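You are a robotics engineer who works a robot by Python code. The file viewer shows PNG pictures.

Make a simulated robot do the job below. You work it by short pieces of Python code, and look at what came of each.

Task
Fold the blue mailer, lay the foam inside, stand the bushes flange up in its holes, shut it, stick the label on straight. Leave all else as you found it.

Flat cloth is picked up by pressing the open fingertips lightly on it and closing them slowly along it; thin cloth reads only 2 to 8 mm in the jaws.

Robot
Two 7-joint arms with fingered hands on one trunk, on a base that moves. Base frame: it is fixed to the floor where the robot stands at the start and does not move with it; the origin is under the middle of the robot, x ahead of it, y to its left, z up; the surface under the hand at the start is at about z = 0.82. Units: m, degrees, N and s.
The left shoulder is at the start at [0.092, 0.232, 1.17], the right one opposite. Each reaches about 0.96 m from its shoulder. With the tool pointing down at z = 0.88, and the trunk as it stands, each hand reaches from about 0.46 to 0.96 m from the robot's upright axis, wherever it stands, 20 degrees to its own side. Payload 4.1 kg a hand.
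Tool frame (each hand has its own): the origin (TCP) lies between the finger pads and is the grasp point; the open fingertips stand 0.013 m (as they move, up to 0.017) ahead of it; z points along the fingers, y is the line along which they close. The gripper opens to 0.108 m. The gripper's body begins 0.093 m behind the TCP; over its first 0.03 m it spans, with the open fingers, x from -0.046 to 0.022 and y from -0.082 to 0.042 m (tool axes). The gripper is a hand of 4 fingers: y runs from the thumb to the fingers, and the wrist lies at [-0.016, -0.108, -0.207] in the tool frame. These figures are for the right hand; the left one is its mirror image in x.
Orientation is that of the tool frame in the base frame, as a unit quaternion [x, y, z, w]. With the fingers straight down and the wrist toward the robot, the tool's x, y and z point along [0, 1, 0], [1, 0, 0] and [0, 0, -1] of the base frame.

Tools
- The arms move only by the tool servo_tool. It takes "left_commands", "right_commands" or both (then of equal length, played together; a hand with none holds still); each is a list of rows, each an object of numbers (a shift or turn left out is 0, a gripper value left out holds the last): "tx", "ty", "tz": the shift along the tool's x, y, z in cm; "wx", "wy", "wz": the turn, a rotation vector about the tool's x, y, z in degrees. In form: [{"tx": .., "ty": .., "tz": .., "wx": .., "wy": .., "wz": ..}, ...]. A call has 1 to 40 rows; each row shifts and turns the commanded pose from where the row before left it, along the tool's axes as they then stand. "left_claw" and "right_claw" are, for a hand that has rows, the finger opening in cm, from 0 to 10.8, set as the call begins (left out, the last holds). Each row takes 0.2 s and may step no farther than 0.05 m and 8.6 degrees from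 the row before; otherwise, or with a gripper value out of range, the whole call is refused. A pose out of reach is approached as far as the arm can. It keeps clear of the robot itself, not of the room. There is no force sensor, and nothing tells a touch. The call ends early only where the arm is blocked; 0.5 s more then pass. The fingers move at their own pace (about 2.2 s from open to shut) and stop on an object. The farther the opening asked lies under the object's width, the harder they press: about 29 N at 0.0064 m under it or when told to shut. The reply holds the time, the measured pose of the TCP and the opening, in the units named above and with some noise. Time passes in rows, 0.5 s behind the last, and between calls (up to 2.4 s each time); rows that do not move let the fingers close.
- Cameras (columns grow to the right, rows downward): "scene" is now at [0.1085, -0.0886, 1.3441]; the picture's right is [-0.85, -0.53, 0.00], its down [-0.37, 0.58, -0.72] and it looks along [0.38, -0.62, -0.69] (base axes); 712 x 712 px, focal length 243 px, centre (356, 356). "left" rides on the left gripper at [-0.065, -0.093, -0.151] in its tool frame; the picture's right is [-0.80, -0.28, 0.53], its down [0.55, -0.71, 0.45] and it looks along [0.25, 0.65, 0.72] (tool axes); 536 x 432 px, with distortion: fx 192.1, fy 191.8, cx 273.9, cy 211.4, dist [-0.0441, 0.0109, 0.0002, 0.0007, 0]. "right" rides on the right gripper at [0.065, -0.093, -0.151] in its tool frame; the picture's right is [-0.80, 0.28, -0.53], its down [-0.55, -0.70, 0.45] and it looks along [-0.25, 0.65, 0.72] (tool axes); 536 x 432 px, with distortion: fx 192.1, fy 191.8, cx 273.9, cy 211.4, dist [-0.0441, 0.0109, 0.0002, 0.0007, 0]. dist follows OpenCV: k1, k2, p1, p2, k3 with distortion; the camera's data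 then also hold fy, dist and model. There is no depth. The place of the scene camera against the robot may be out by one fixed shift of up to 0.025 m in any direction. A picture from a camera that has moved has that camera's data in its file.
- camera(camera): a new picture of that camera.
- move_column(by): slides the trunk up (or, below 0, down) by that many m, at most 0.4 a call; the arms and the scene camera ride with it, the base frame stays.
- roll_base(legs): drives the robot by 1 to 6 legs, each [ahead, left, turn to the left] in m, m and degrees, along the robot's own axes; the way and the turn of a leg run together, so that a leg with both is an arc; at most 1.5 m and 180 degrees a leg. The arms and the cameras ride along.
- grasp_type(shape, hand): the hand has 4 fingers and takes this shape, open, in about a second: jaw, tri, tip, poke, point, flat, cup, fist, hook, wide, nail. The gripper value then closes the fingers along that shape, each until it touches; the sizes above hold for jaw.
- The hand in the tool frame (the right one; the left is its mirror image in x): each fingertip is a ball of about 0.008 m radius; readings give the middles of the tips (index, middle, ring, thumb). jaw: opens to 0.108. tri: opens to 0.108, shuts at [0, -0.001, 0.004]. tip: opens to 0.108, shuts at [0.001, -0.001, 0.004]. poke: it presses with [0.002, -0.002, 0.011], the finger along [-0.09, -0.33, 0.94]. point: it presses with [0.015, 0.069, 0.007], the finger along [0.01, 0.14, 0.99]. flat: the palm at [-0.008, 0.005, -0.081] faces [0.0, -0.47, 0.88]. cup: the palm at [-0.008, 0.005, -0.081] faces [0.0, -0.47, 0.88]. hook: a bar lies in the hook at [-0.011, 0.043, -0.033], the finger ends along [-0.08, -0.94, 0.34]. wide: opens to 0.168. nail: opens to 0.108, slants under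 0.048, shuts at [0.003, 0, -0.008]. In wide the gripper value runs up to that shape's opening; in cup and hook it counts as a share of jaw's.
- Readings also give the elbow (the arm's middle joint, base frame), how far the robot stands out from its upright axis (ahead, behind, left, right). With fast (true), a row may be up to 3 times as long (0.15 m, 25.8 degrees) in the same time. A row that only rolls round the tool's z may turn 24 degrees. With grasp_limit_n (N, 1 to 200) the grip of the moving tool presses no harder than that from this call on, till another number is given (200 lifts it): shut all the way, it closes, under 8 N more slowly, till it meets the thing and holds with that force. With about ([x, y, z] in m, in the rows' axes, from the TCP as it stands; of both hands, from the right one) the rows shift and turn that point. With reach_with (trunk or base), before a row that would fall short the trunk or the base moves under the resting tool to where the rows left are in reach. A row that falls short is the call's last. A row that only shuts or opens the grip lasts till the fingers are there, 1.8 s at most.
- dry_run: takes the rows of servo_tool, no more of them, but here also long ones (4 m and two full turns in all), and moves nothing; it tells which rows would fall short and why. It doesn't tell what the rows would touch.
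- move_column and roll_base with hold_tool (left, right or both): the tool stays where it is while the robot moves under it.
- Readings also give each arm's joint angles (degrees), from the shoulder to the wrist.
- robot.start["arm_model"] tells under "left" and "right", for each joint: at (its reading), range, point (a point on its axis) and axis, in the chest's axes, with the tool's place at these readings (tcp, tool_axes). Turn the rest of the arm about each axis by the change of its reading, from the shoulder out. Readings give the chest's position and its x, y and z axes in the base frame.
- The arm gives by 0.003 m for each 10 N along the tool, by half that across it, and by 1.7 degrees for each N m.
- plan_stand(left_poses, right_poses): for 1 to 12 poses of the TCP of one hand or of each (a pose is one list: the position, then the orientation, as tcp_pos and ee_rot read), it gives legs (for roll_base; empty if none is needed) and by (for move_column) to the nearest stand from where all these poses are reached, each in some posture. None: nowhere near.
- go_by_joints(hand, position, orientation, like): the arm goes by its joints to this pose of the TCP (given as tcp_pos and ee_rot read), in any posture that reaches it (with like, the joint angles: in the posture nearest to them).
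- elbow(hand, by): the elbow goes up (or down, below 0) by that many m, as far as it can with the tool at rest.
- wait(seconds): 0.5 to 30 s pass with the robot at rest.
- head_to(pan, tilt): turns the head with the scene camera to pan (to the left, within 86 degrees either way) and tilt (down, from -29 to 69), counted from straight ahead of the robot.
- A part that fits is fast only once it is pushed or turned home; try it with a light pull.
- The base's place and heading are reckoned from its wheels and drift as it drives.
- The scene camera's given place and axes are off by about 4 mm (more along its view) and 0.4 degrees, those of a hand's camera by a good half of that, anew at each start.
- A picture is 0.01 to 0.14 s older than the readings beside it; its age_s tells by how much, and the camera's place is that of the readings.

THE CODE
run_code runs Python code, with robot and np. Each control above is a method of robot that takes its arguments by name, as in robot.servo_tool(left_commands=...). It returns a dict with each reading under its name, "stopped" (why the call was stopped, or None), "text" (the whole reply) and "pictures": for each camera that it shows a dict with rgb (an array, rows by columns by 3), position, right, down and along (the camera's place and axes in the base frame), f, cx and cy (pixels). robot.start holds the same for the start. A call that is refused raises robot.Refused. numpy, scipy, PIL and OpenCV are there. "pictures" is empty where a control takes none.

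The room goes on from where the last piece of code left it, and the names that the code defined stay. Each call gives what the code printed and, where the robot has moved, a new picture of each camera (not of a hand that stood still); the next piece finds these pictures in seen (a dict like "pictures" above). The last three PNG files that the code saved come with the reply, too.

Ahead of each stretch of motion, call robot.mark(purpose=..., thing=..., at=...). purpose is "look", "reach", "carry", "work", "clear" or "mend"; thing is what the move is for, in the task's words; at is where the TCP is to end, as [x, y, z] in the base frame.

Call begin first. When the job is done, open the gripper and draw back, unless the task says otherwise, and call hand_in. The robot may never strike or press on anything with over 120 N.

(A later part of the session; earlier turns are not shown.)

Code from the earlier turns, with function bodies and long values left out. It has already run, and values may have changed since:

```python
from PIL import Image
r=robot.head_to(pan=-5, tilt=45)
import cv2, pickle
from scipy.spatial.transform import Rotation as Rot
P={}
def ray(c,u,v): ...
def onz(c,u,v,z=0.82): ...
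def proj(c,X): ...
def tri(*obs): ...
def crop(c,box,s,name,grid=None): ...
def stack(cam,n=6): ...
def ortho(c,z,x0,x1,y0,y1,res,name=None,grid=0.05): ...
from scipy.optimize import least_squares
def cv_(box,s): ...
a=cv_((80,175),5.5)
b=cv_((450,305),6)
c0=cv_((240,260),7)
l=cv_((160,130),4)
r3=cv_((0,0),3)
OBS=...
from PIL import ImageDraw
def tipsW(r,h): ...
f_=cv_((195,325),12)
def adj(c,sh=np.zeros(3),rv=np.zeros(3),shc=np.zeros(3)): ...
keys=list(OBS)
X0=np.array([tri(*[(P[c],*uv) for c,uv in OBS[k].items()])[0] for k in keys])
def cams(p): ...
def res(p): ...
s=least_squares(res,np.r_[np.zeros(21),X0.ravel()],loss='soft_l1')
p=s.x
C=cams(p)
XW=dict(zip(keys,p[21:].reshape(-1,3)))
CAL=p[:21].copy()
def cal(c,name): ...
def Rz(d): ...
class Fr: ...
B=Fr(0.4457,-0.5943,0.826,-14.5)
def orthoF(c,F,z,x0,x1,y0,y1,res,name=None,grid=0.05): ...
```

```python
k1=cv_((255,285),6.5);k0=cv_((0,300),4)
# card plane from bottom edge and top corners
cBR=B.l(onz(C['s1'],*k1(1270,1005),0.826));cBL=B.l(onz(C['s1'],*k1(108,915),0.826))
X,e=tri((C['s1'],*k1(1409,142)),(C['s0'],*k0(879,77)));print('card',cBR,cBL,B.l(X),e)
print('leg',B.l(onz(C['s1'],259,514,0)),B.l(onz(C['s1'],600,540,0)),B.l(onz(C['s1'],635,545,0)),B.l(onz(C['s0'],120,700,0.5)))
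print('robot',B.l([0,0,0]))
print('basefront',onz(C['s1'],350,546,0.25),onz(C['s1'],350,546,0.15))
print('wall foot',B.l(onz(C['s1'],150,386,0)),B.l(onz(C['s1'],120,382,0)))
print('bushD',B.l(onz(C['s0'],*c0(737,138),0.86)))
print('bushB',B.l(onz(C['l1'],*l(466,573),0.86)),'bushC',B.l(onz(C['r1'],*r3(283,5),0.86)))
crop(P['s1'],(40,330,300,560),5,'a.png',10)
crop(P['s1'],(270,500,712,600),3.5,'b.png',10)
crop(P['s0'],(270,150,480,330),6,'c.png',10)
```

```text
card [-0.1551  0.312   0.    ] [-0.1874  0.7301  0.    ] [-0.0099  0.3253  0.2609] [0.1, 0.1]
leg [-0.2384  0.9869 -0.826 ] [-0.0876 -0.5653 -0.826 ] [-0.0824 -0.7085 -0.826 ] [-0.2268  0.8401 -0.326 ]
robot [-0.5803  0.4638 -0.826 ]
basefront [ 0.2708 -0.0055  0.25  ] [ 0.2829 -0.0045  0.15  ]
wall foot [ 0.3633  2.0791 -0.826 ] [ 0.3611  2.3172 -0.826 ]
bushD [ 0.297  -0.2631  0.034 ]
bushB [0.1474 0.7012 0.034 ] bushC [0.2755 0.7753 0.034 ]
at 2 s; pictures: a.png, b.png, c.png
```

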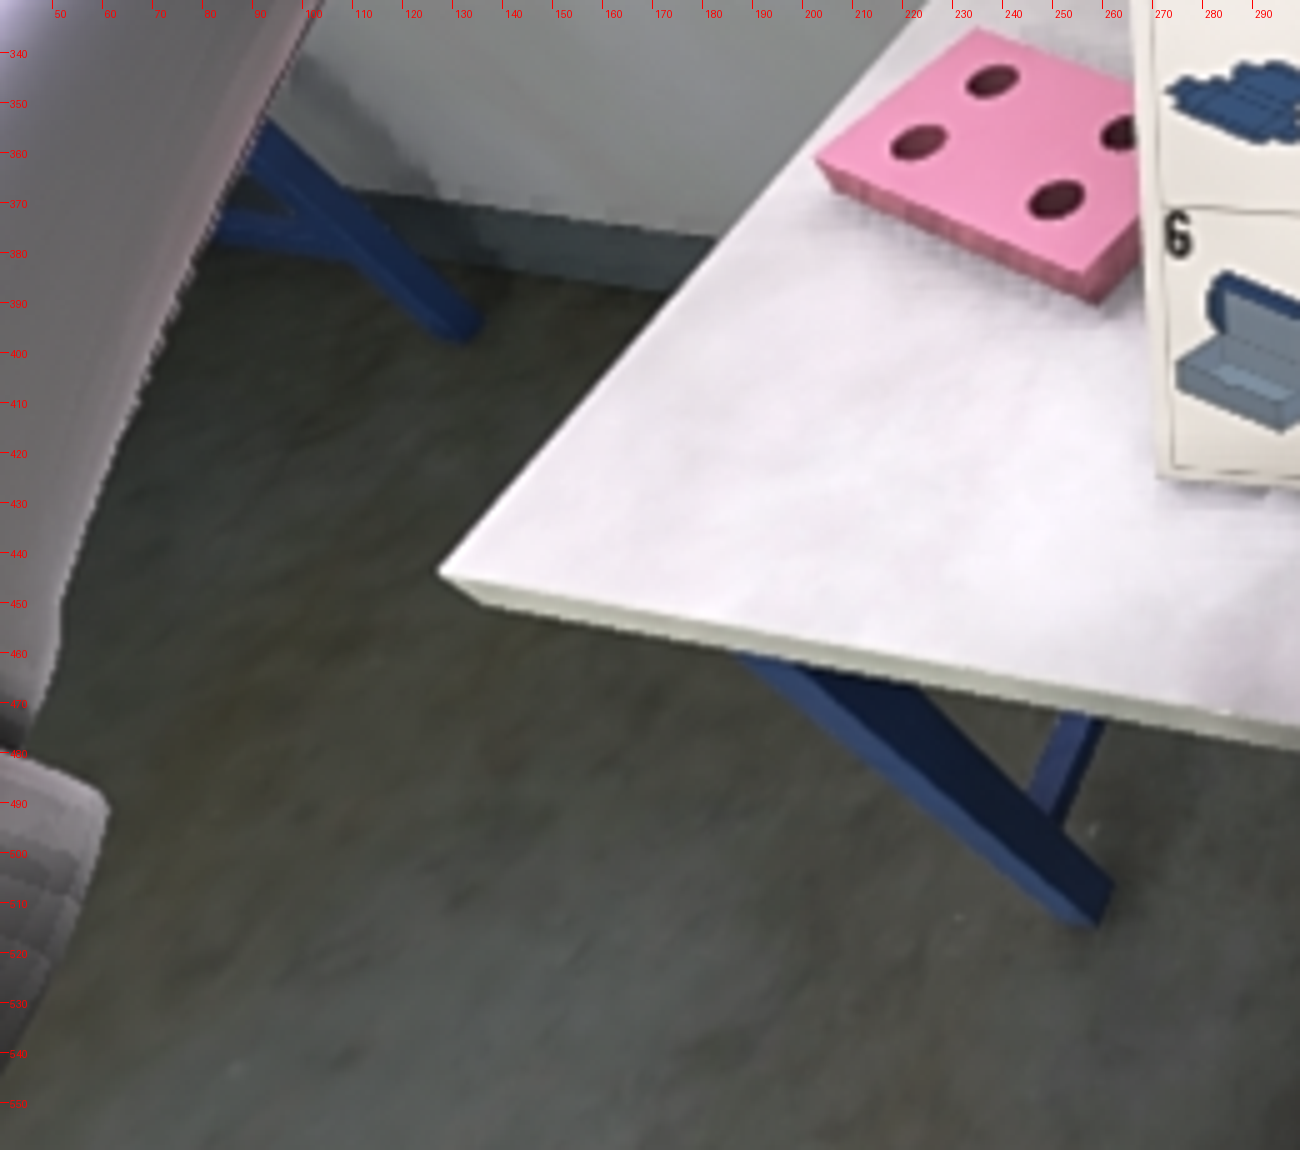

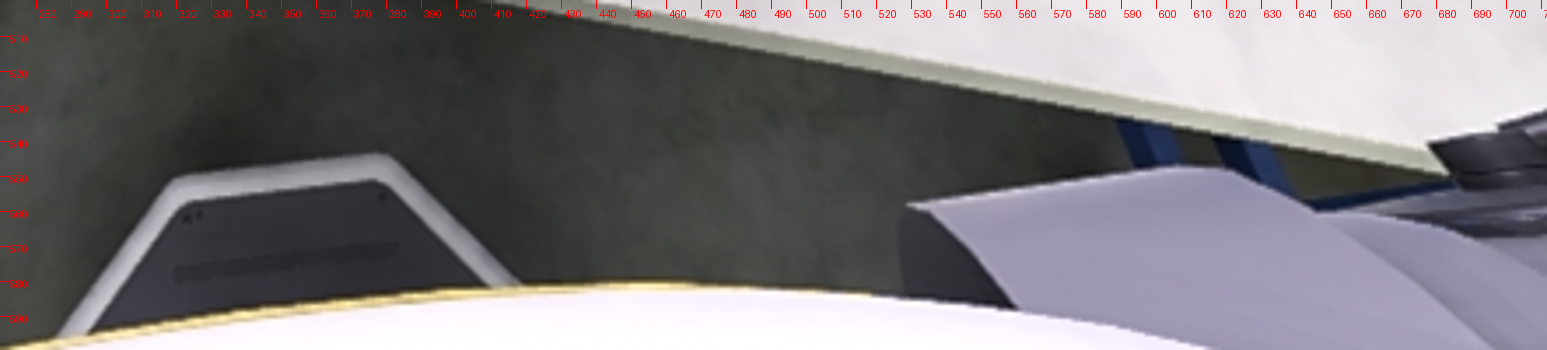

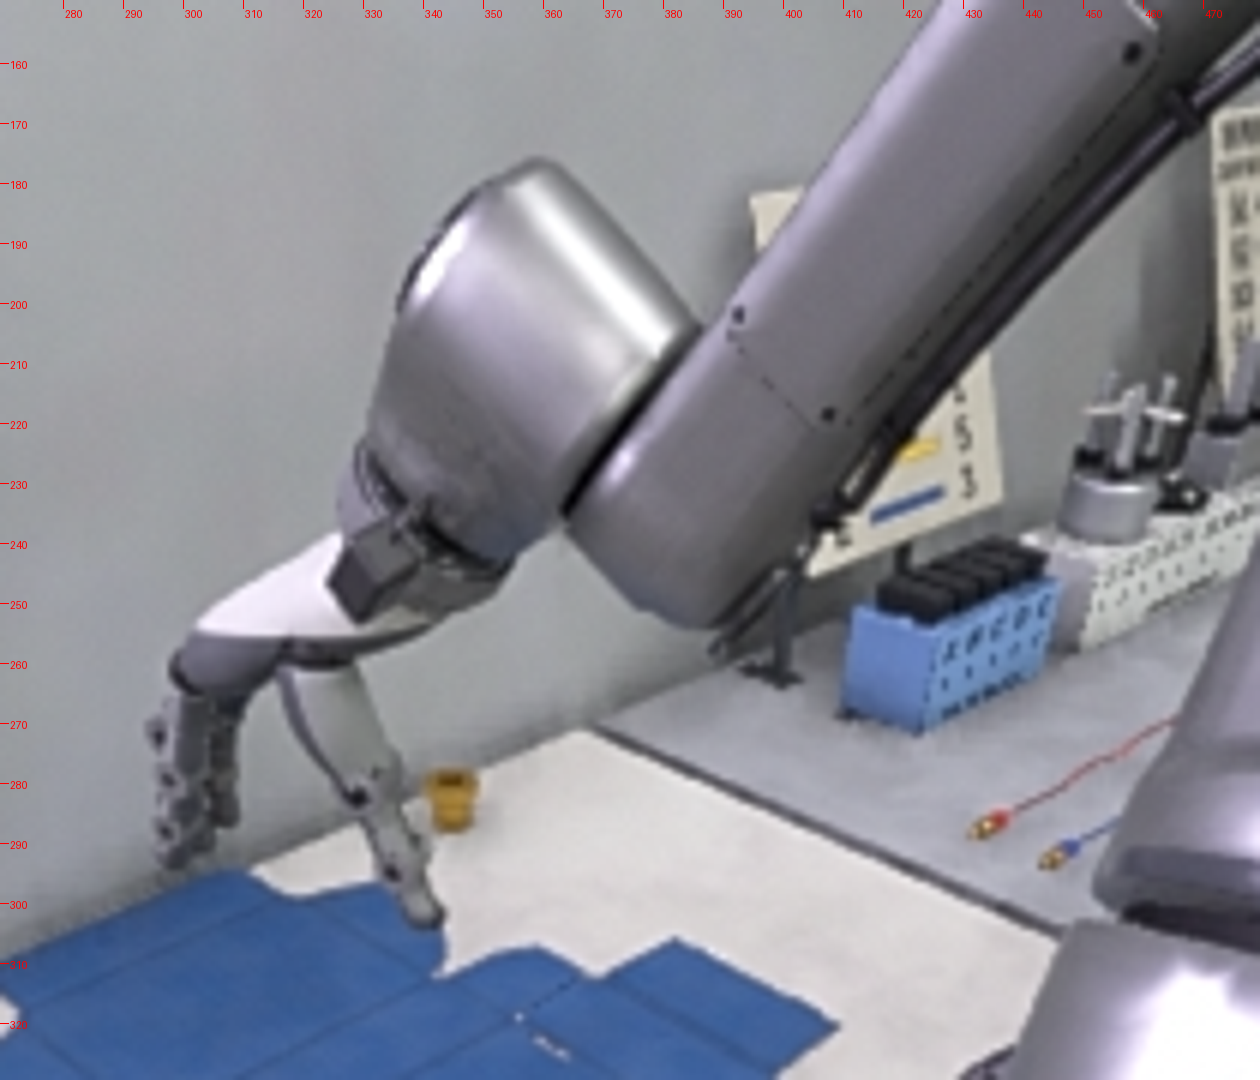

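```python
AM=robot.start['arm_model']
def rotm(a,t):
    K=np.array([[0,-a[2],a[1]],[a[2],0,-a[0]],[-a[1],a[0],0]]);return np.eye(3)+np.sin(t)*K+(1-np.cos(t))*K@K
ARM={}
for h in AM:
    m=AM[h];ax=np.array(m['axis']);ax/=np.linalg.norm(ax,axis=1)[:,None]
    ARM[h]=dict(at=np.array(m['at']),rng=np.array(m['range']),pt=np.array(m['point']),ax=ax,tcp=np.array(m['tcp']),R=Rot.from_matrix(np.array(m['tool_axes']).T).as_matrix())
def fk(h,q):
    m=ARM[h];R=np.eye(3);t=np.zeros(3);pts=[];axs=[]
    for i in range(7):
        pts.append(R@m['pt'][i]+t);axs.append(R@m['ax'][i])
        Ri=rotm(m['ax'][i],np.radians(q[i]-m['at'][i]));t=t+R@(m['pt'][i]-Ri@m['pt'][i]);R=R@Ri
    return R@m['tcp']+t,R@m['R'],np.array(pts),np.array(axs)
def ik(h,p,R,q0,it=60,ctr=0.15):
    m=ARM[h];q=np.array(q0,float);lo,hi=m['rng'].T;mid=(lo+hi)/2;half=(hi-lo)/2
    for k in range(it):
        pp,RR,pts,axs=fk(h,q)
        e=np.r_[p-pp,0.3*Rot.from_matrix(R@RR.T).as_rotvec()]
        J=np.vstack([np.cross(axs,pp-pts).T,0.3*axs.T])
        Ji=J.T@np.linalg.inv(J@J.T+1e-4*np.eye(6))
        g=-((q-mid)/half)**5*(ctr if k<it-8 else 0)
        dq=Ji@e+(np.eye(7)-Ji@J)@g
        dq*=min(1,0.3/(np.abs(dq).max()+1e-9))
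        q=np.clip(q+np.degrees(dq),lo+1,hi-1)
    pp,RR,pts,axs=fk(h,q)
    err=np.linalg.norm(p-pp)+0.3*np.linalg.norm(Rot.from_matrix(R@RR.T).as_rotvec())
    return q,err,np.min(np.minimum(q-lo,hi-q)),pts
R0=np.array([[0,1,0],[1,0,0],[0,0,-1.]])  # columns: tool x,y,z ; fingers down, wrist toward robot
def ori(yaw=0,pitch=0,roll=0):
    # yaw about vertical; pitch>0: fingers point forward (along tool y) ; roll>0: fingers lean to the hand's left (tool +x)
    return Rz(yaw)@R0@Rot.from_euler('x',-pitch,degrees=True).as_matrix()@Rot.from_euler('y',roll,degrees=True).as_matrix()
print(ori(0,30)[:,2],ori(0,0,30)[:,2])
qR=np.array(r['right_joint angles']);qL=np.array(r['left_joint angles'])
qRm=qR.copy()
def test(dist,col,poses,h='right',q0=None):
    out=[]
    for (x,y,z,yaw,pit) in poses:
        p=np.array([x+dist-0.005,y,0.826+z-1.1477-col]);q,e,mg,pts=ik(h,p,ori(yaw,pit),qR if q0 is None else q0)
        out.append('%4.0f%s'%(mg,'!' if e>0.003 else ' '))
    return ''.join(out)
poses=[(-0.13,-0.05,0.01,0,0),(0,-0.06,0.01,0,0),(0,-0.06,0.01,45,0),(0,-0.06,0.01,90,0),(0,-0.25,0.01,90,0),(0,-0.25,0.01,45,0),(0,-0.12,0.14,90,0),(0.15,-0.15,0.01,0,0),(0.15,-0.15,0.01,90,0),(0.3,0,0.01,0,0),(0.1,-0.1,0.28,45,30),(0,0.1,0.02,90,0),(0,-0.1,0.04,90,50),(-0.08,-0.1,0.04,0,50),(0.1,-0.15,0.04,135,0)]
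for dist in (0.58,0.64,0.70,0.76):
    for col in (0,0.1,0.2): print(dist,col,test(dist,col,poses))
```

```text
[ 0.5    0.    -0.866] [ 0.     0.5   -0.866]
0.58 0    1!   1!   1!   1!   1!   1!   1!   1!   1!   1!   1!   1!  59   17    1!
0.58 0.1    1!   1!   1!   1!   1!   1!   1!   1!   1!   1!   1!   1!  57   33    1!
0.58 0.2    1!   1!   1!   1!   1!   1!   1!   1!   1!   1!   1!   1!  45   51    1!
0.64 0    1!   1!   1!   1!   1!   1!   1!   1!   1!   1!   1!   1!  56   24    1!
0.64 0.1    1!   1!   1!   1!   1!   1!   1!   1!   1!   1!   1!   1!  48   39    1!
0.64 0.2    1!   1!   1!   1!   1!   1!   1!   1!   1!   1!   1!   1!  16   50    1!
0.7 0    1!   1!   1!   1!   1!   1!   1!   1!   1!   1!   1!   1!  45   31    1!
0.7 0.1    1!   1!   1!   1!   1!   1!   1!   1!   1!   1!   1!   1!  19   46    1!
0.7 0.2    1!   1!   1!   1!   1!   1!   1!   1!   1!   1!   1!   1!   1!  47    1!
0.76 0    1!   1!   1!   1!   1!   1!   1!   1!   1!   1!   1!   1!   1!  40    1!
0.76 0.1    1!   1!   1!   1!   1!   1!   1!   1!   1!   1!   1!   1!   1!  47    1!
0.76 0.2    1!   1!   1!   1!   1!   1!   1!   1!   1!   1!   1!   1!   1!  44    1!
at 2 s; pictures: none, as the robot has not moved
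```

```python
rng=np.random.default_rng(0)
def ikall(h,p,R,n=30):
    lo,hi=ARM[h]['rng'].T;S=[]
    for i in range(n):
        q,e,mg,pts=ik(h,p,R,rng.uniform(lo,hi)*0.8,it=50)
        if e<0.002:S.append((mg,q,pts))
    S.sort(key=lambda s:-s[0]);return S
print(fk('right',qR)[0],fk('right',qR)[2])
for yaw in (0,45,90):
    S=ikall('right',np.array([0.64,-0.06,0.836-1.1477]),ori(yaw))
    print(yaw,len(S))
    for mg,q,pts in S[:8]:print('  ',round(mg),q.round(),pts[3].round(2))
```

```text
[ 0.4542 -0.5034 -0.1023] [[ 0.0659 -0.1637  0.0008]
 [ 0.0668 -0.2373  0.001 ]
 [ 0.0632 -0.3002  0.097 ]
 [ 0.0783 -0.4648  0.3102]
 [ 0.1564 -0.5007  0.2413]
 [ 0.3449 -0.5193  0.1042]
 [ 0.3782 -0.5193  0.0604]]
0 10
   38 [  87.   42.  -92.   96. -126.   63.  -94.] [ 0.45 -0.36  0.04]
   37 [  85.   42.  -89.   96. -127.   64.  -95.] [ 0.45 -0.37  0.03]
   31 [ 75.  43. -90. 113.  37. -73.  99.] [ 0.43 -0.39 -0.03]
   31 [  74.   42.  -74.   97. -133.   73. -104.] [ 0.44 -0.39 -0.03]
   31 [ 59.  38. -71. 112.  31. -84.  84.] [ 0.41 -0.39 -0.13]
   29 [  71.   41.  -69.   97. -135.   75. -106.] [ 0.43 -0.39 -0.05]
   16 [ 32.  -3. -22. 102.  -8. -99.  29.] [ 0.29 -0.18 -0.31]
   16 [ 32.  -2. -23. 103.  -8. -99.  30.] [ 0.29 -0.19 -0.31]
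45 20
   36 [ 44.  33. -43. 108.  46. -75.  19.] [ 0.36 -0.39 -0.21]
   35 [ 40.  27. -37. 108.  43. -80.  14.] [ 0.35 -0.36 -0.24]
   35 [  85.   50. -105.  109.   46.  -30.   60.] [ 0.42 -0.42  0.04]
   34 [ 74.  51. -90. 110.  51. -40.  48.] [ 0.41 -0.44 -0.01]
   34 [ 70.  50. -83. 110.  52. -45.  44.] [ 0.41 -0.44 -0.04]
   34 [ 70.  50. -83. 110.  52. -45.  44.] [ 0.41 -0.44 -0.04]
   34 [  90.   49. -113.  108.   42.  -25.   67.] [ 0.43 -0.4   0.07]
   32 [  92.   49. -115.  108.   41.  -24.   70.] [ 0.43 -0.4   0.07]
90 18
   59 [ 75.  44. -88.  72. -51.  49. 112.] [ 0.43 -0.4  -0.02]
   59 [ 74.  44. -86.  72. -54.  50. 113.] [ 0.43 -0.4  -0.03]
   55 [ 68.  43. -74.  70. -64.  56. 117.] [ 0.42 -0.4  -0.06]
   52 [ 63.  40. -64.  70. -73.  62. 120.] [ 0.42 -0.4  -0.09]
   50 [ 74.  46. -78.  94. 107. -48. -38.] [ 0.43 -0.41 -0.02]
   50 [ 71.  45. -72.  94. 103. -52. -36.] [ 0.42 -0.41 -0.04]
   50 [ 69.  45. -69.  94. 101. -54. -36.] [ 0.42 -0.41 -0.05]
   48 [ 58.  39. -53.  94.  90. -67. -35.] [ 0.4  -0.4  -0.12]
at 2 s; pictures: none, as the robot has not moved
```

```python
qB=np.array([85,48,-100,110,45,-45,60.])
print(poses)
for dist in (0.58,0.64,0.70,0.76):
    for col in (-0.05,0.05,0.15,0.25): print(dist,'%5.2f'%col,test(dist,col,poses,q0=qB))
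for yaw in (-30,0,30,60,90,120):
  for pit in (-20,0,30,60):
    q,e,mg,pts=ik('right',np.array([0.64,-0.08,0.836-1.1477-0.1]),ori(yaw,pit),qB);print(yaw,pit,q.round(),round(e,3),pts[3].round(2),pts[5].round(2))
q,e,mg,pts=ik('left',np.array([0.64,0.08,0.836-1.1477-0.1]),ori(-60,0),qB);print(q.round(),e)
```

```text
[(-0.13, -0.05, 0.01, 0, 0), (0, -0.06, 0.01, 0, 0), (0, -0.06, 0.01, 45, 0), (0, -0.06, 0.01, 90, 0), (0, -0.25, 0.01, 90, 0), (0, -0.25, 0.01, 45, 0), (0, -0.12, 0.14, 90, 0), (0.15, -0.15, 0.01, 0, 0), (0.15, -0.15, 0.01, 90, 0), (0.3, 0, 0.01, 0, 0), (0.1, -0.1, 0.28, 45, 30), (0, 0.1, 0.02, 90, 0), (0, -0.1, 0.04, 90, 50), (-0.08, -0.1, 0.04, 0, 50), (0.1, -0.15, 0.04, 135, 0)]
0.58 -0.05    1!  16   19   33   36   18   32   42   43   35   25   42   50   11   18 
0.58  0.05    7   25   26   12   40   25   31   49   47   14!  26   47   61   25   22 
0.58  0.15   21   37   38   14   37   37   19   60   21    7!  31   14   52   42    6 
0.58  0.25   36   48   53   21   39   53   17   51    1!  14!  40   15   26   49    1!
0.64 -0.05    6   27   30   47   49   30   46   54   34    5!  37   52   58   17    4!
0.64  0.05   15   35   37   25   44   36   46   59   14!   5!  37   48   53   31    7!
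0.64  0.15   28   44   48   28   44   47   49   54    1!  25!  42   24   39   47   19!
0.64  0.25   41   48   56   36   38   45   32   43    1!  16!  51   23    1!  48    1!
0.7 -0.05   15   39   43   51   41   43   40   59    2!   5!  51   45   49   24    3!
0.7  0.05   24   45   49   56   46   48   47   54    4!   5!  50   40   39   38   10!
0.7  0.15   36   51   60   39   34   39   52   41   23!  31!  54   16    1!  53    5!
0.7  0.25   47   44   51    1!   1!  28   42   14!   1!  16!  64    1!   1!  45    1!
0.76 -0.05   26   48   58   43   33   59   33   38   30!   5!  69   31   22   33    5!
0.76  0.05   34   52   60   45   36   65   39   15!  31!   5!  32   25!   1!  47   12!
0.76  0.15   43   48   53    1!   1!  24   43   29!   3!  30!  44   25!   1!  50   18!
0.76  0.25   47   37   15    1!   1!  20    1!  12!   1!  16!  53    1!   1!  40    1!
-30 -20 [ 67.  35. -85.  95.  56. -78. 109.] 0.0 [ 0.43 -0.36 -0.09] [ 0.61 -0.08 -0.18]
-30 0 [ 60.  32. -84. 100.  30. -92. 116.] 0.0 [ 0.41 -0.35 -0.15] [ 0.54 -0.04 -0.2 ]
-30 30 [ 30.  12. -59.  87. -36. -94.  91.] 0.0 [ 0.28 -0.27 -0.32] [ 0.46  0.   -0.29]
-30 60 [ 22.   5. -55.  66. -77. -85. 106.] 0.0 [ 0.23 -0.24 -0.35] [ 0.43  0.02 -0.4 ]
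0 -20 [ 68.  37. -86.  95.  56. -68.  79.] 0.0 [ 0.43 -0.37 -0.09] [ 0.61 -0.1  -0.18]
0 0 [ 55.  39. -81. 104.  23. -72.  89.] 0.0 [ 0.39 -0.4  -0.15] [ 0.53 -0.1  -0.2 ]
0 30 [ 32.  32. -69. 100. -27. -69.  91.] 0.0 [ 0.29 -0.39 -0.27] [ 0.44 -0.1  -0.29]
0 60 [ 23.  26. -65.  81. -76. -63. 118.] 0.0 [ 0.24 -0.37 -0.32] [ 0.41 -0.1  -0.4 ]
30 -20 [ 69.  38. -86.  93.  63. -59.  47.] 0.0 [ 0.43 -0.38 -0.08] [ 0.62 -0.11 -0.18]
30 0 [ 57.  45. -83. 103.  31. -49.  61.] 0.0 [ 0.38 -0.43 -0.12] [ 0.55 -0.15 -0.2 ]
30 30 [ 32.  43. -67.  99. -23. -30.  82.] 0.0 [ 0.28 -0.46 -0.24] [ 0.48 -0.19 -0.29]
30 60 [ 36.  42. -77.  79. -95. -46. 155.] 0.0 [ 0.29 -0.45 -0.23] [ 0.45 -0.21 -0.4 ]
60 -20 [ 71.  38. -87.  90.  75. -53.  10.] 0.0 [ 0.44 -0.37 -0.07] [ 0.64 -0.11 -0.18]
60 0 [ 66.  47. -90.  99.  63. -30.  17.] 0.0 [ 0.4  -0.43 -0.07] [ 0.6  -0.18 -0.2 ]
60 30 [ 43.  49. -76.  89.   2.   7.  56.] 0.0 [ 0.32 -0.47 -0.17] [ 0.56 -0.26 -0.29]
60 60 [ 20.  28. -41.  69. -14.  41.  48.] 0.0 [ 0.23 -0.39 -0.31] [ 0.54 -0.29 -0.4 ]
90 -20 [ 72.  36. -85.  86.  88. -57. -28.] 0.0 [ 0.44 -0.35 -0.06] [ 0.66 -0.11 -0.18]
90 0 [  80.   40. -118.   70.  -15.   33.   83.] 0.0 [ 0.44 -0.37 -0.02] [ 0.66 -0.19 -0.2 ]
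90 30 [ 60.  42. -97.  63.   2.  49.  56.] 0.0 [ 0.4  -0.42 -0.12] [ 0.66 -0.28 -0.29]
90 60 [ 48.  27. -86.  33.  14.  83.  46.] 0.0 [ 0.37 -0.34 -0.23] [ 0.66 -0.31 -0.4 ]
120 -20 [ 72.  33. -82.  81.  95. -66. -62.] 0.0 [ 0.45 -0.34 -0.07] [ 0.67 -0.1  -0.18]
120 0 [  73.   32. -102.   49.  -35.   66.   69.] 0.0 [ 0.45 -0.33 -0.07] [ 0.71 -0.17 -0.2 ]
120 30 [  66.   14. -146.   11.   42.  102.   45.] 0.085 [ 0.43 -0.25 -0.16] [ 0.75 -0.23 -0.27]
120 60 [  58.   12. -146.    6.   81.  114.   49.] 0.248 [ 0.39 -0.25 -0.22] [ 0.71 -0.28 -0.35]
[ 66.  47. -89.  99.  62. -30.  17.] 4.649832356516815e-16
at 2 s; pictures: none, as the robot has not moved
```

```python
S={}
def upd(r):
    S.update({k:v for k,v in r.items() if k not in('pictures','text')});return r
def pose(h): return np.array(S[h+'_tcp_pos']),Rot.from_quat(S[h+'_ee_rot']).as_matrix()
def goto_base(F,x,y,yaw=0,**kw):
    bx,by,bh=S['robot x, y, heading'];t=F.w([x,y,0]);dth=F.yaw+yaw-bh
    d=Rz(-bh)@np.array([t[0]-bx,t[1]-by,0])
    # arc: constant body twist
    th=np.radians(dth)
    if abs(th)>1e-4:
        V=np.array([[np.sin(th),-(1-np.cos(th))],[1-np.cos(th),np.sin(th)]])/th;v=np.linalg.solve(V,d[:2])
    else: v=d[:2]
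    return upd(robot.roll_base(legs=[[float(v[0]),float(v[1]),float(dth)]],**kw))
upd(r)
robot.mark(purpose="reach",thing="blue mailer",at=[0.44,-0.55,1.19])
r=upd(robot.move_column(by=0.15));print(r['stopped'],r['left_tcp_pos'],r['chest position'])
r=goto_base(B,-0.59,-0.02)
print(r['text']);print(B.l([*S['robot x, y, heading'][:2],0]))
r=upd(robot.head_to(pan=0,tilt=55))
```

```text
None [0.6999, -0.045, 1.1892] [0.0047, -0.0019, 1.2954]
time: 7.6
left_tcp_pos: [0.5313, -0.6949, 1.1899]
left_ee_rot: [0.792, 0.611, 0.001, -0.002]
left_finger_gap: 0.1075
left_shape: jaw
left_fingertips: [[-0.0082, 0.0616, 0.0042], [0.0103, 0.0617, 0.0048], [0.0279, 0.0615, 0.0004], [0.0065, -0.0617, 0.0021]]
left_joint angles: [95.9, 31.7, -69.0, 76.2, -115.3, 81.7, -114.9]
left_elbow: [0.3894, -0.3175, 1.3876]
right_tcp_pos: [0.1866, -1.0818, 1.1894]
right_ee_rot: [0.792, 0.611, 0.001, -0.002]
right_finger_gap: 0.1079
right_shape: jaw
right_fingertips: [[0.0087, 0.0609, 0.0042], [-0.0102, 0.0628, 0.0041], [-0.0278, 0.0615, -0.0002], [-0.008, -0.0611, 0.0018]]
right_joint angles: [2.6, 147.1, -43.6, 128.0, 33.6, 6.5, 94.9]
right_elbow: [-0.1683, -0.9444, 1.6063]
trunk travel left (down, up): [-0.802, 0.138]
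robot x, y, heading: [-0.1319, -0.4719, -14.8]
stands out: [0.78, 0.289, 0.348, 0.576]
chest position: [-0.1284, -0.4766, 1.2949]
chest axes: [[0.9674, -0.2534, -0.0035], [0.2534, 0.9673, 0.0028], [0.0027, -0.0036, 1.0]]
head pan, tilt: [-5.1, 44.9]
[-0.5898 -0.0261 -0.826 ]
at 9 s; pictures: scene, right, left
```

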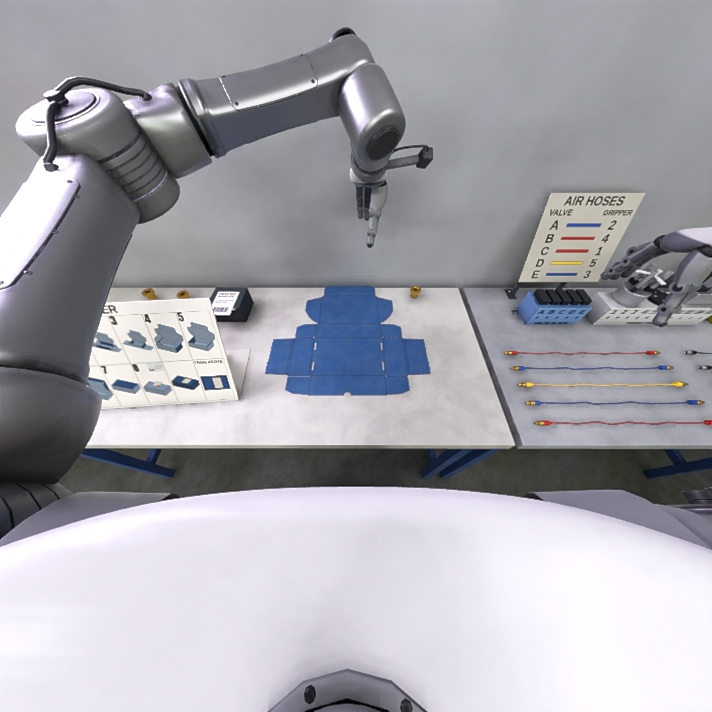

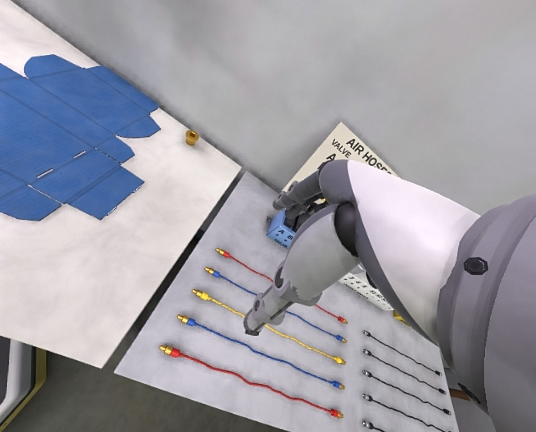

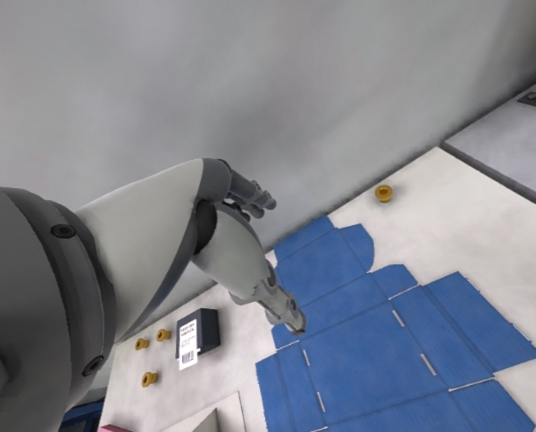

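```python
TH=0.002
def mir(poly,sx=1,sy=1): return [(x*sx,y*sy) for x,y in poly]
PAN={}
def add(n,par,hp,hd,poly): PAN[n]=dict(par=par,hp=np.array([*hp,TH/2]) if hp is not None else None,hd=np.array([*hd,0.]) if hd is not None else None,poly=np.array([[x,y,TH/2] for x,y in poly]))
add('base',None,None,None,[(-.0755,-.1185),(-.0755,.1185),(.0755,.1185),(.0755,-.1185)])
add('F','base',(-.0755,0),(0,1),[(-.0755,.116),(-.1425,.116),(-.1425,.011),(-.135,.008),(-.132,0),(-.135,-.008),(-.1425,-.011),(-.1425,-.116),(-.0755,-.116)])
add('K','base',(.0755,0),(0,-1),[(.0755,.116),(.1445,.116),(.1445,-.116),(.0755,-.116)])
ear=[(.0785,.115),(.0785,.187),(.1255,.187),(.138,.162),(.141,.115)]
for sn,sy in(('L',1),('R',-1)):
    add('eF'+sn,'F',(0,.115*sy),(sy,0),mir(ear,-1,sy));add('eK'+sn,'K',(0,.115*sy),(sy,0),mir(ear,1,sy))
    add('o'+sn,'base',(0,.1185*sy),(sy,0),mir([(-.0755,.1185),(-.0755,.1875),(.0755,.1875),(.0755,.1185)],1,sy))
    add('s'+sn,'o'+sn,(0,.1875*sy),(sy,0),mir([(-.073,.1875),(-.073,.1935),(.073,.1935),(.073,.1875)],1,sy))
    add('i'+sn,'s'+sn,(0,.1935*sy),(sy,0),mir([(-.0725,.1935),(-.0695,.260),(.0695,.260),(.0725,.1935)],1,sy))
add('lid','K',(.1445,0),(0,-1),[(.1445,.109),(.296,.109),(.296,-.109),(.1445,-.109)])
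add('T','lid',(.296,0),(0,-1),[(.296,.102),(.342,.102),(.352,.096),(.357,.085),(.357,-.085),(.352,-.096),(.342,-.102),(.296,-.102)])
for sn,sy in(('L',1),('R',-1)):
    add('d'+sn,'lid',(0,.109*sy),(sy,0),mir([(.146,.109),(.156,.129),(.18,.152),(.207,.1665),(.265,.1665),(.286,.109)],1,sy))
def ptf(A):
    T={}
    for n,p in PAN.items():
        if p['par'] is None: T[n]=(np.eye(3),np.zeros(3));continue
        a=A.get(n,0)
        if n[0] in 'si' and 'roll'+n[1] in A: a=A['roll'+n[1]]/2
        Rp,tp=T[p['par']];Ri=rotm(p['hd'],np.radians(a));T[n]=(Rp@Ri,tp+Rp@(p['hp']-Ri@p['hp']))
    return T
def bp(A,n,x,y,off=0):
    R,t=ptf(A)[n];return R@np.array([x,y,TH/2+off])+t
def polys(A,F):
    T=ptf(A);return {n:F.w(p['poly']@T[n][0].T+T[n][1]) for n,p in PAN.items()}
def dens(poly,step=0.004):
    o=[]
    for a,b in zip(poly,np.roll(poly,-1,0)):
        n=max(2,int(np.linalg.norm(b-a)/step));o.append(a+(b-a)*np.linspace(0,1,n,endpoint=False)[:,None])
    return np.vstack(o)
def overlay(c,A,F,name=None,box=None,s=None,only=None,pts=None,W=1300,draw=True,gain=1.0):
    pl=polys(A,F);H_,W_=c['rgb'].shape[:2]
    if box is None:
        al=np.vstack(list(pl.values()));al=al[(al-c['position'])@c['along']>0.03];uv=proj(c,al)
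        box=(int(max(0,uv[:,0].min()-15)),int(max(0,uv[:,1].min()-15)),int(min(W_,uv[:,0].max()+15)),int(min(H_,uv[:,1].max()+15)))
    if s is None: s=min(W/(box[2]-box[0]),W*0.85/(box[3]-box[1]))
    rgb=np.clip(c['rgb']*gain,0,255).astype(np.uint8)
    im=Image.fromarray(rgb).crop(box).resize((int((box[2]-box[0])*s),int((box[3]-box[1])*s)),Image.BICUBIC);d=ImageDraw.Draw(im)
    if draw:
      for n,p in pl.items():
        if only and n not in only: continue
        q=dens(p);q=q[(q-c['position'])@c['along']>0.03]
        for u,v in (proj(c,q)+.5-box[:2])*s if len(q) else []: d.ellipse([u-1,v-1,u+1,v+1],fill=(255,255,0) if n[0] not in 'ed' else (255,80,80))
    if pts is not None:
        for u,v in (proj(c,pts)+.5-box[:2])*s: d.line([u-5,v,u+5,v],fill=(0,255,0));d.line([u,v-5,u,v+5],fill=(0,255,0))
    d.text((3,3),f'box {box} s {s:.3f}',fill=(255,0,0))
    if name: im.save(name)
    return im
def grab(names=('scene','left','right'),n=4): return {k:cal(stack(k,n),k) for k in names}
def bluemask(c):
    x=c['rgb'].astype(np.float32);return ((x[...,2]-x[...,0])/(x.sum(2)/3+10))
def blob(c,uv,rad=4):
    # centre of a bright slot on blue
    x=c['rgb'][...,0].astype(float);u,v=uv;U,V=np.meshgrid(np.arange(x.shape[1]),np.arange(x.shape[0]));m=((U-u)**2+(V-v)**2<rad**2)
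    w=np.clip(x-np.median(x[m])-15,0,None)*m;return np.array([(w*U).sum(),(w*V).sum()])/w.sum()
G=grab();A={}
overlay(G['scene'],A,B,'a.png');overlay(G['left'],A,B,'b.png');overlay(G['right'],A,B,'c.png')
```

```text
at 9 s; pictures: a.png, b.png, c.png
```

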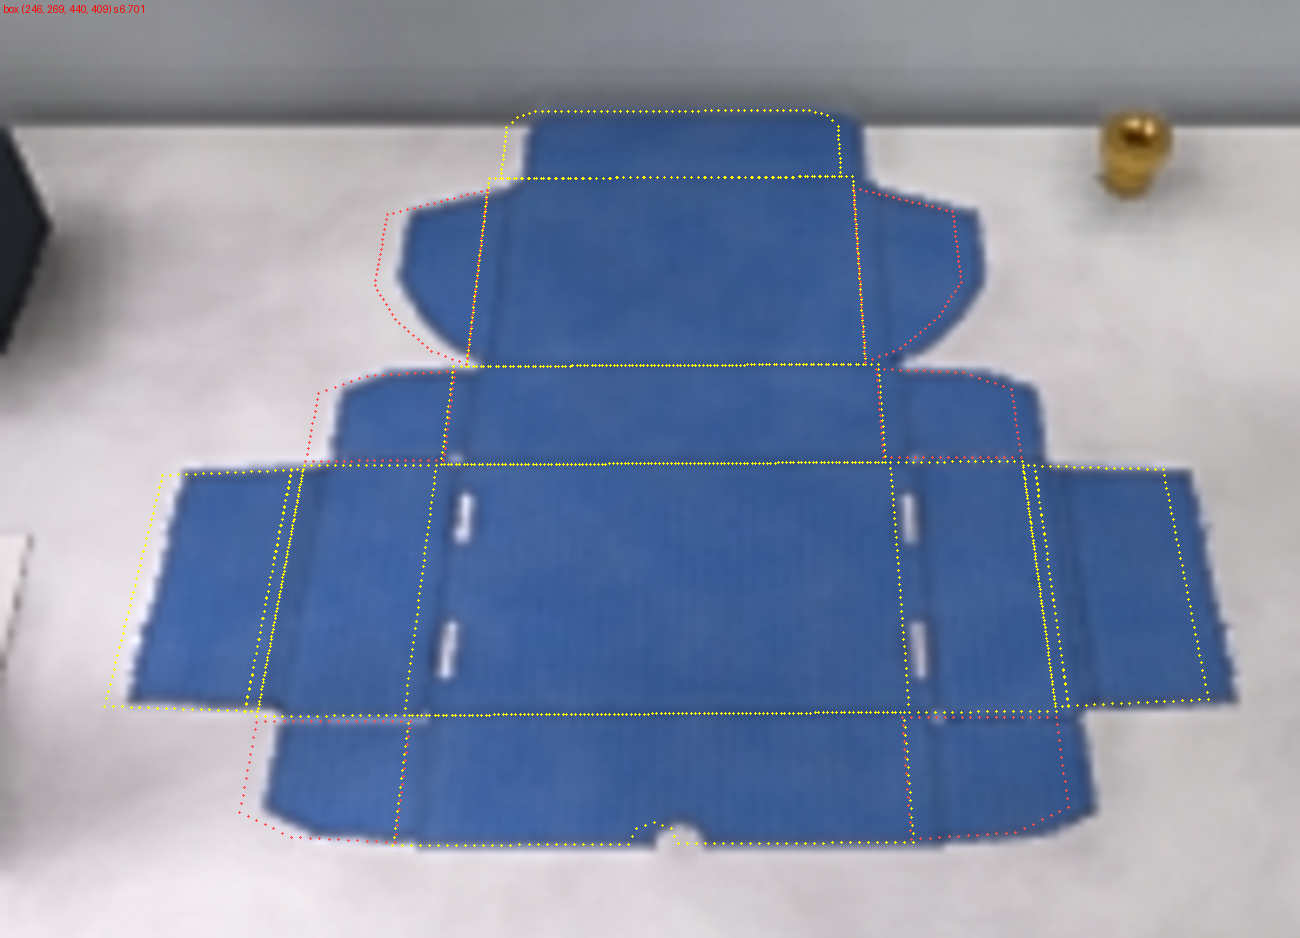

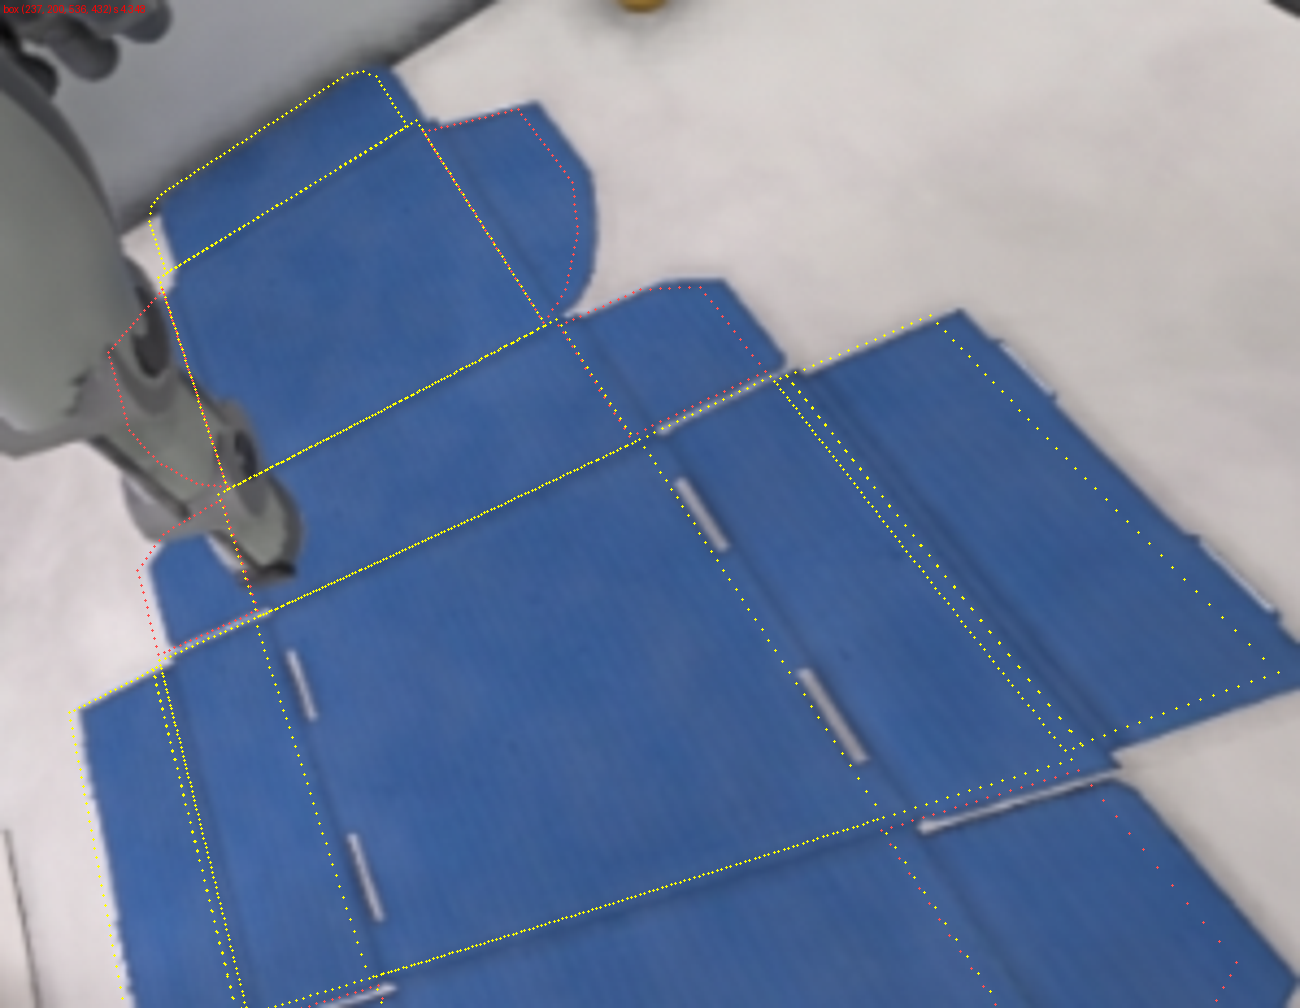

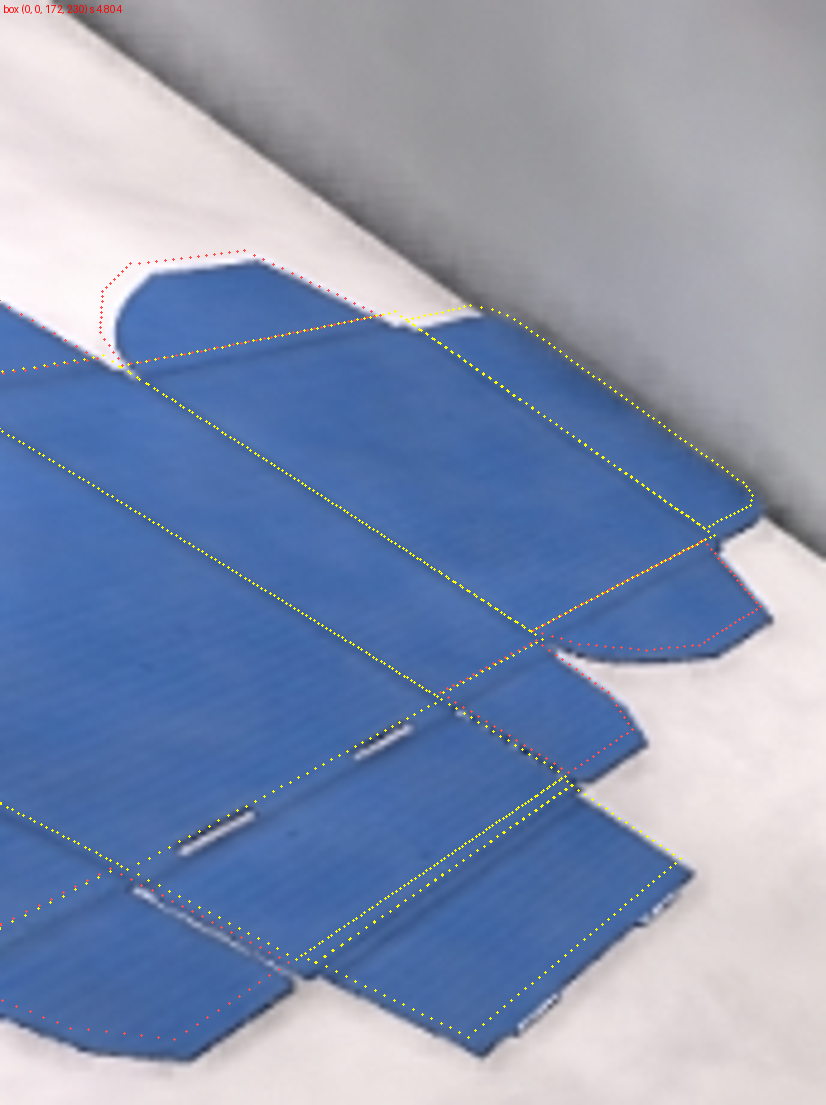

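```python
def cal(c,name):
    p=CAL
    if name=='scene': return adj(c,Rz(S['robot x, y, heading'][2])@p[:3],p[3:6],p[6:9])
    if name=='right': return adj(c,np.zeros(3),p[9:12],p[12:15])
    return adj(c,np.zeros(3),p[15:18],p[18:21])
G=grab()
SL=np.array([[.04,.1127,.0012],[-.04,.1127,.0012],[.04,-.1127,.0012],[-.04,-.1127,.0012]])
def slotfit(G,F,cams,rad=None,fz=False):
    obs=[]
    for k in cams:
        c=G[k]
        for X in SL:
            uv=proj(c,F.w(X))[0];L=np.linalg.norm(proj(c,F.w(X+[.016,0,0]))[0]-uv)
            if not(8<uv[0]<c['rgb'].shape[1]-8 and 8<uv[1]<c['rgb'].shape[0]-8): continue
            for i in range(3): uv=blob(c,uv,L*1.15+1)
            obs.append((k,X,uv))
    def rs(p):
        FF=Fr(p[0],p[1],p[3] if fz else F.o[2],p[2]);return np.concatenate([proj(G[k],FF.w(X))[0]-uv for k,X,uv in obs])
    s=least_squares(rs,[*F.o[:2],F.yaw,F.o[2]],loss='soft_l1',x_scale=[.001,.001,.3,.001]);print(s.x,[(o[0][0],e.round(1).tolist()) for o,e in zip(obs,s.fun.reshape(-1,2))])
    return Fr(s.x[0],s.x[1],s.x[3] if fz else F.o[2],s.x[2])
B0=B;B=Fr(*B.w([-.001,-.012,0]),B.yaw)
for cams in (['scene'],['left'],['right']): slotfit(G,B,cams)
B1=slotfit(G,B,['scene','left','right'],fz=True)
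B=slotfit(G,B,['left','right'])
overlay(G['left'],A,B,'a.png')
print(B.l(tri((G['scene'],246+1135/6.701-.5,269+131/6.701-.5),(G['left'],384.5,191),(G['right'],191,134))[0]))
TB=Fr(*B.o,B.yaw)  # table frame
```

```text
[  0.442   -0.6039 -14.7966   0.826 ] [('s', [0.1, -0.0]), ('s', [0.2, 0.0]), ('s', [-0.1, 0.0]), ('s', [-0.2, -0.0])]
[  0.4405  -0.6036 -14.7222   0.826 ] [('l', [0.4, 0.1]), ('l', [0.3, -0.3]), ('l', [-0.0, 0.4]), ('l', [-0.4, -0.1])]
[  0.4412  -0.6042 -15.4033   0.826 ] [('r', [-0.2, 0.4]), ('r', [0.2, -0.3])]
[  0.4405  -0.6039 -14.797    0.8275] [('s', [0.2, 0.1]), ('s', [0.2, 0.2]), ('s', [0.1, 0.1]), ('s', [0.1, 0.1]), ('l', [0.3, 0.0]), ('l', [0.2, -0.3]), ('l', [0.1, 0.4]), ('l', [-0.2, 0.1]), ('r', [-0.4, -0.3]), ('r', [0.3, -0.7])]
[  0.4404  -0.6036 -14.775    0.826 ] [('l', [0.5, 0.1]), ('l', [0.3, -0.3]), ('l', [0.1, 0.5]), ('l', [-0.4, 0.1]), ('r', [-0.4, 0.1]), ('r', [0.4, -0.4])]
[ 0.2866 -0.2565  0.0426]
at 9 s; pictures: a.png
```

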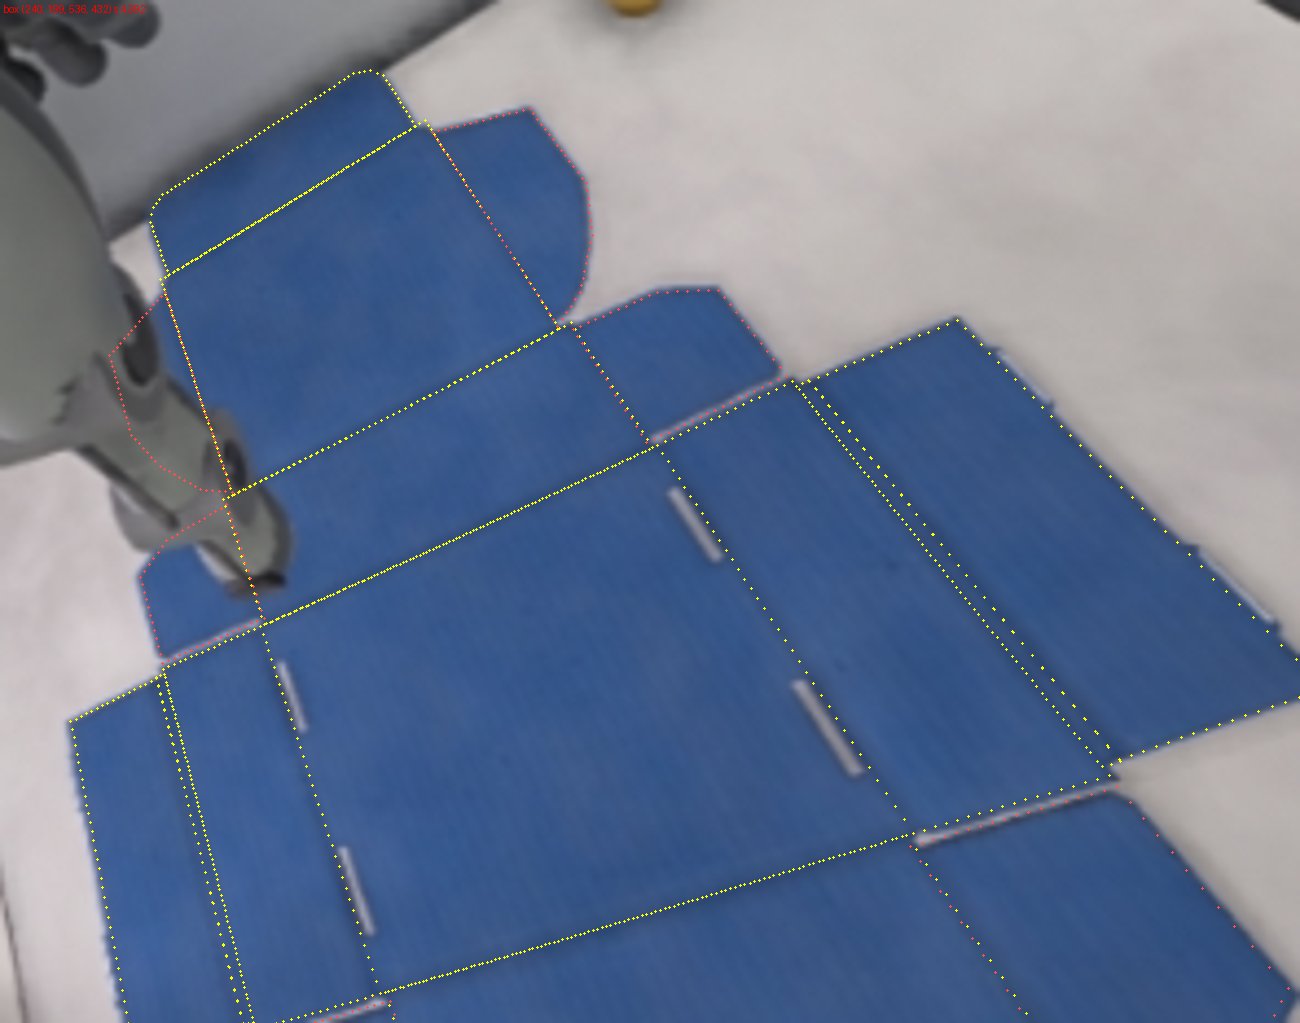

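```python
def chest(st=None):
    st=st or S;return np.array(st['chest position']),np.array(st['chest axes']).T
def armW(h,q=None,st=None):
    st=st or S;cp,cR=chest(st);p,R,pts,axs=fk(h,st[h+'_joint angles'] if q is None else q)
    return cp+cR@p,cR@R,cp+pts@cR.T,axs@cR.T
print(armW('left')[0],S['left_tcp_pos'],armW('right')[0],S['right_tcp_pos'])
cp,cR=chest();print(cR)
def spheres(h,q=None,st=None):
    p,R,pts,ax=armW(h,q,st);sg=SG[h];o=[]
    w=pts[5];o.append((w,0.055));o.append((pts[6],0.045));o.append((w-0.02*ax[6]*np.sign(ax[6]@(pts[6]-w)),0.05))
    e=w+sg*0.075*ax[5];o.append((e,0.045))
    for t in np.linspace(0,1,5)[:-1]: o.append((pts[4]+(e-pts[4])*t,0.045))
    o.append((pts[3],0.075))
    sx=1 if h=='right' else -1
    o.append((p+R@[0.07*sx,-0.097,-0.16],0.024))
    return o
SG={'left':1,'right':1}
def drawsph(c,sp,box,s,name):
    im=Image.fromarray(c['rgb']).crop(box).resize((int((box[2]-box[0])*s),int((box[3]-box[1])*s)),Image.BICUBIC);d=ImageDraw.Draw(im)
    for X,rr in sp:
        u,v=(proj(c,X)[0]+.5-box[:2])*s;q=c['f']*rr/((X-c['position'])@c['along'])*s;d.ellipse([u-q,v-q,u+q,v+q],outline=(255,0,0))
    im.save(name)
drawsph(C['s0'],spheres('right',st=robot.start),(270,0,600,330),3,'a.png')
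drawsph(G['scene'],spheres('left'),(0,0,460,280),2.5,'b.png')
```

```text
[ 0.5291 -0.6899  1.193 ] [0.5312, -0.6928, 1.1903] [ 0.1839 -1.076   1.1926] [0.1867, -1.0789, 1.1905]
[[ 0.9674  0.2532  0.0031]
 [-0.2532  0.9674 -0.0025]
 [-0.0036  0.0016  1.    ]]
at 9 s; pictures: a.png, b.png
```

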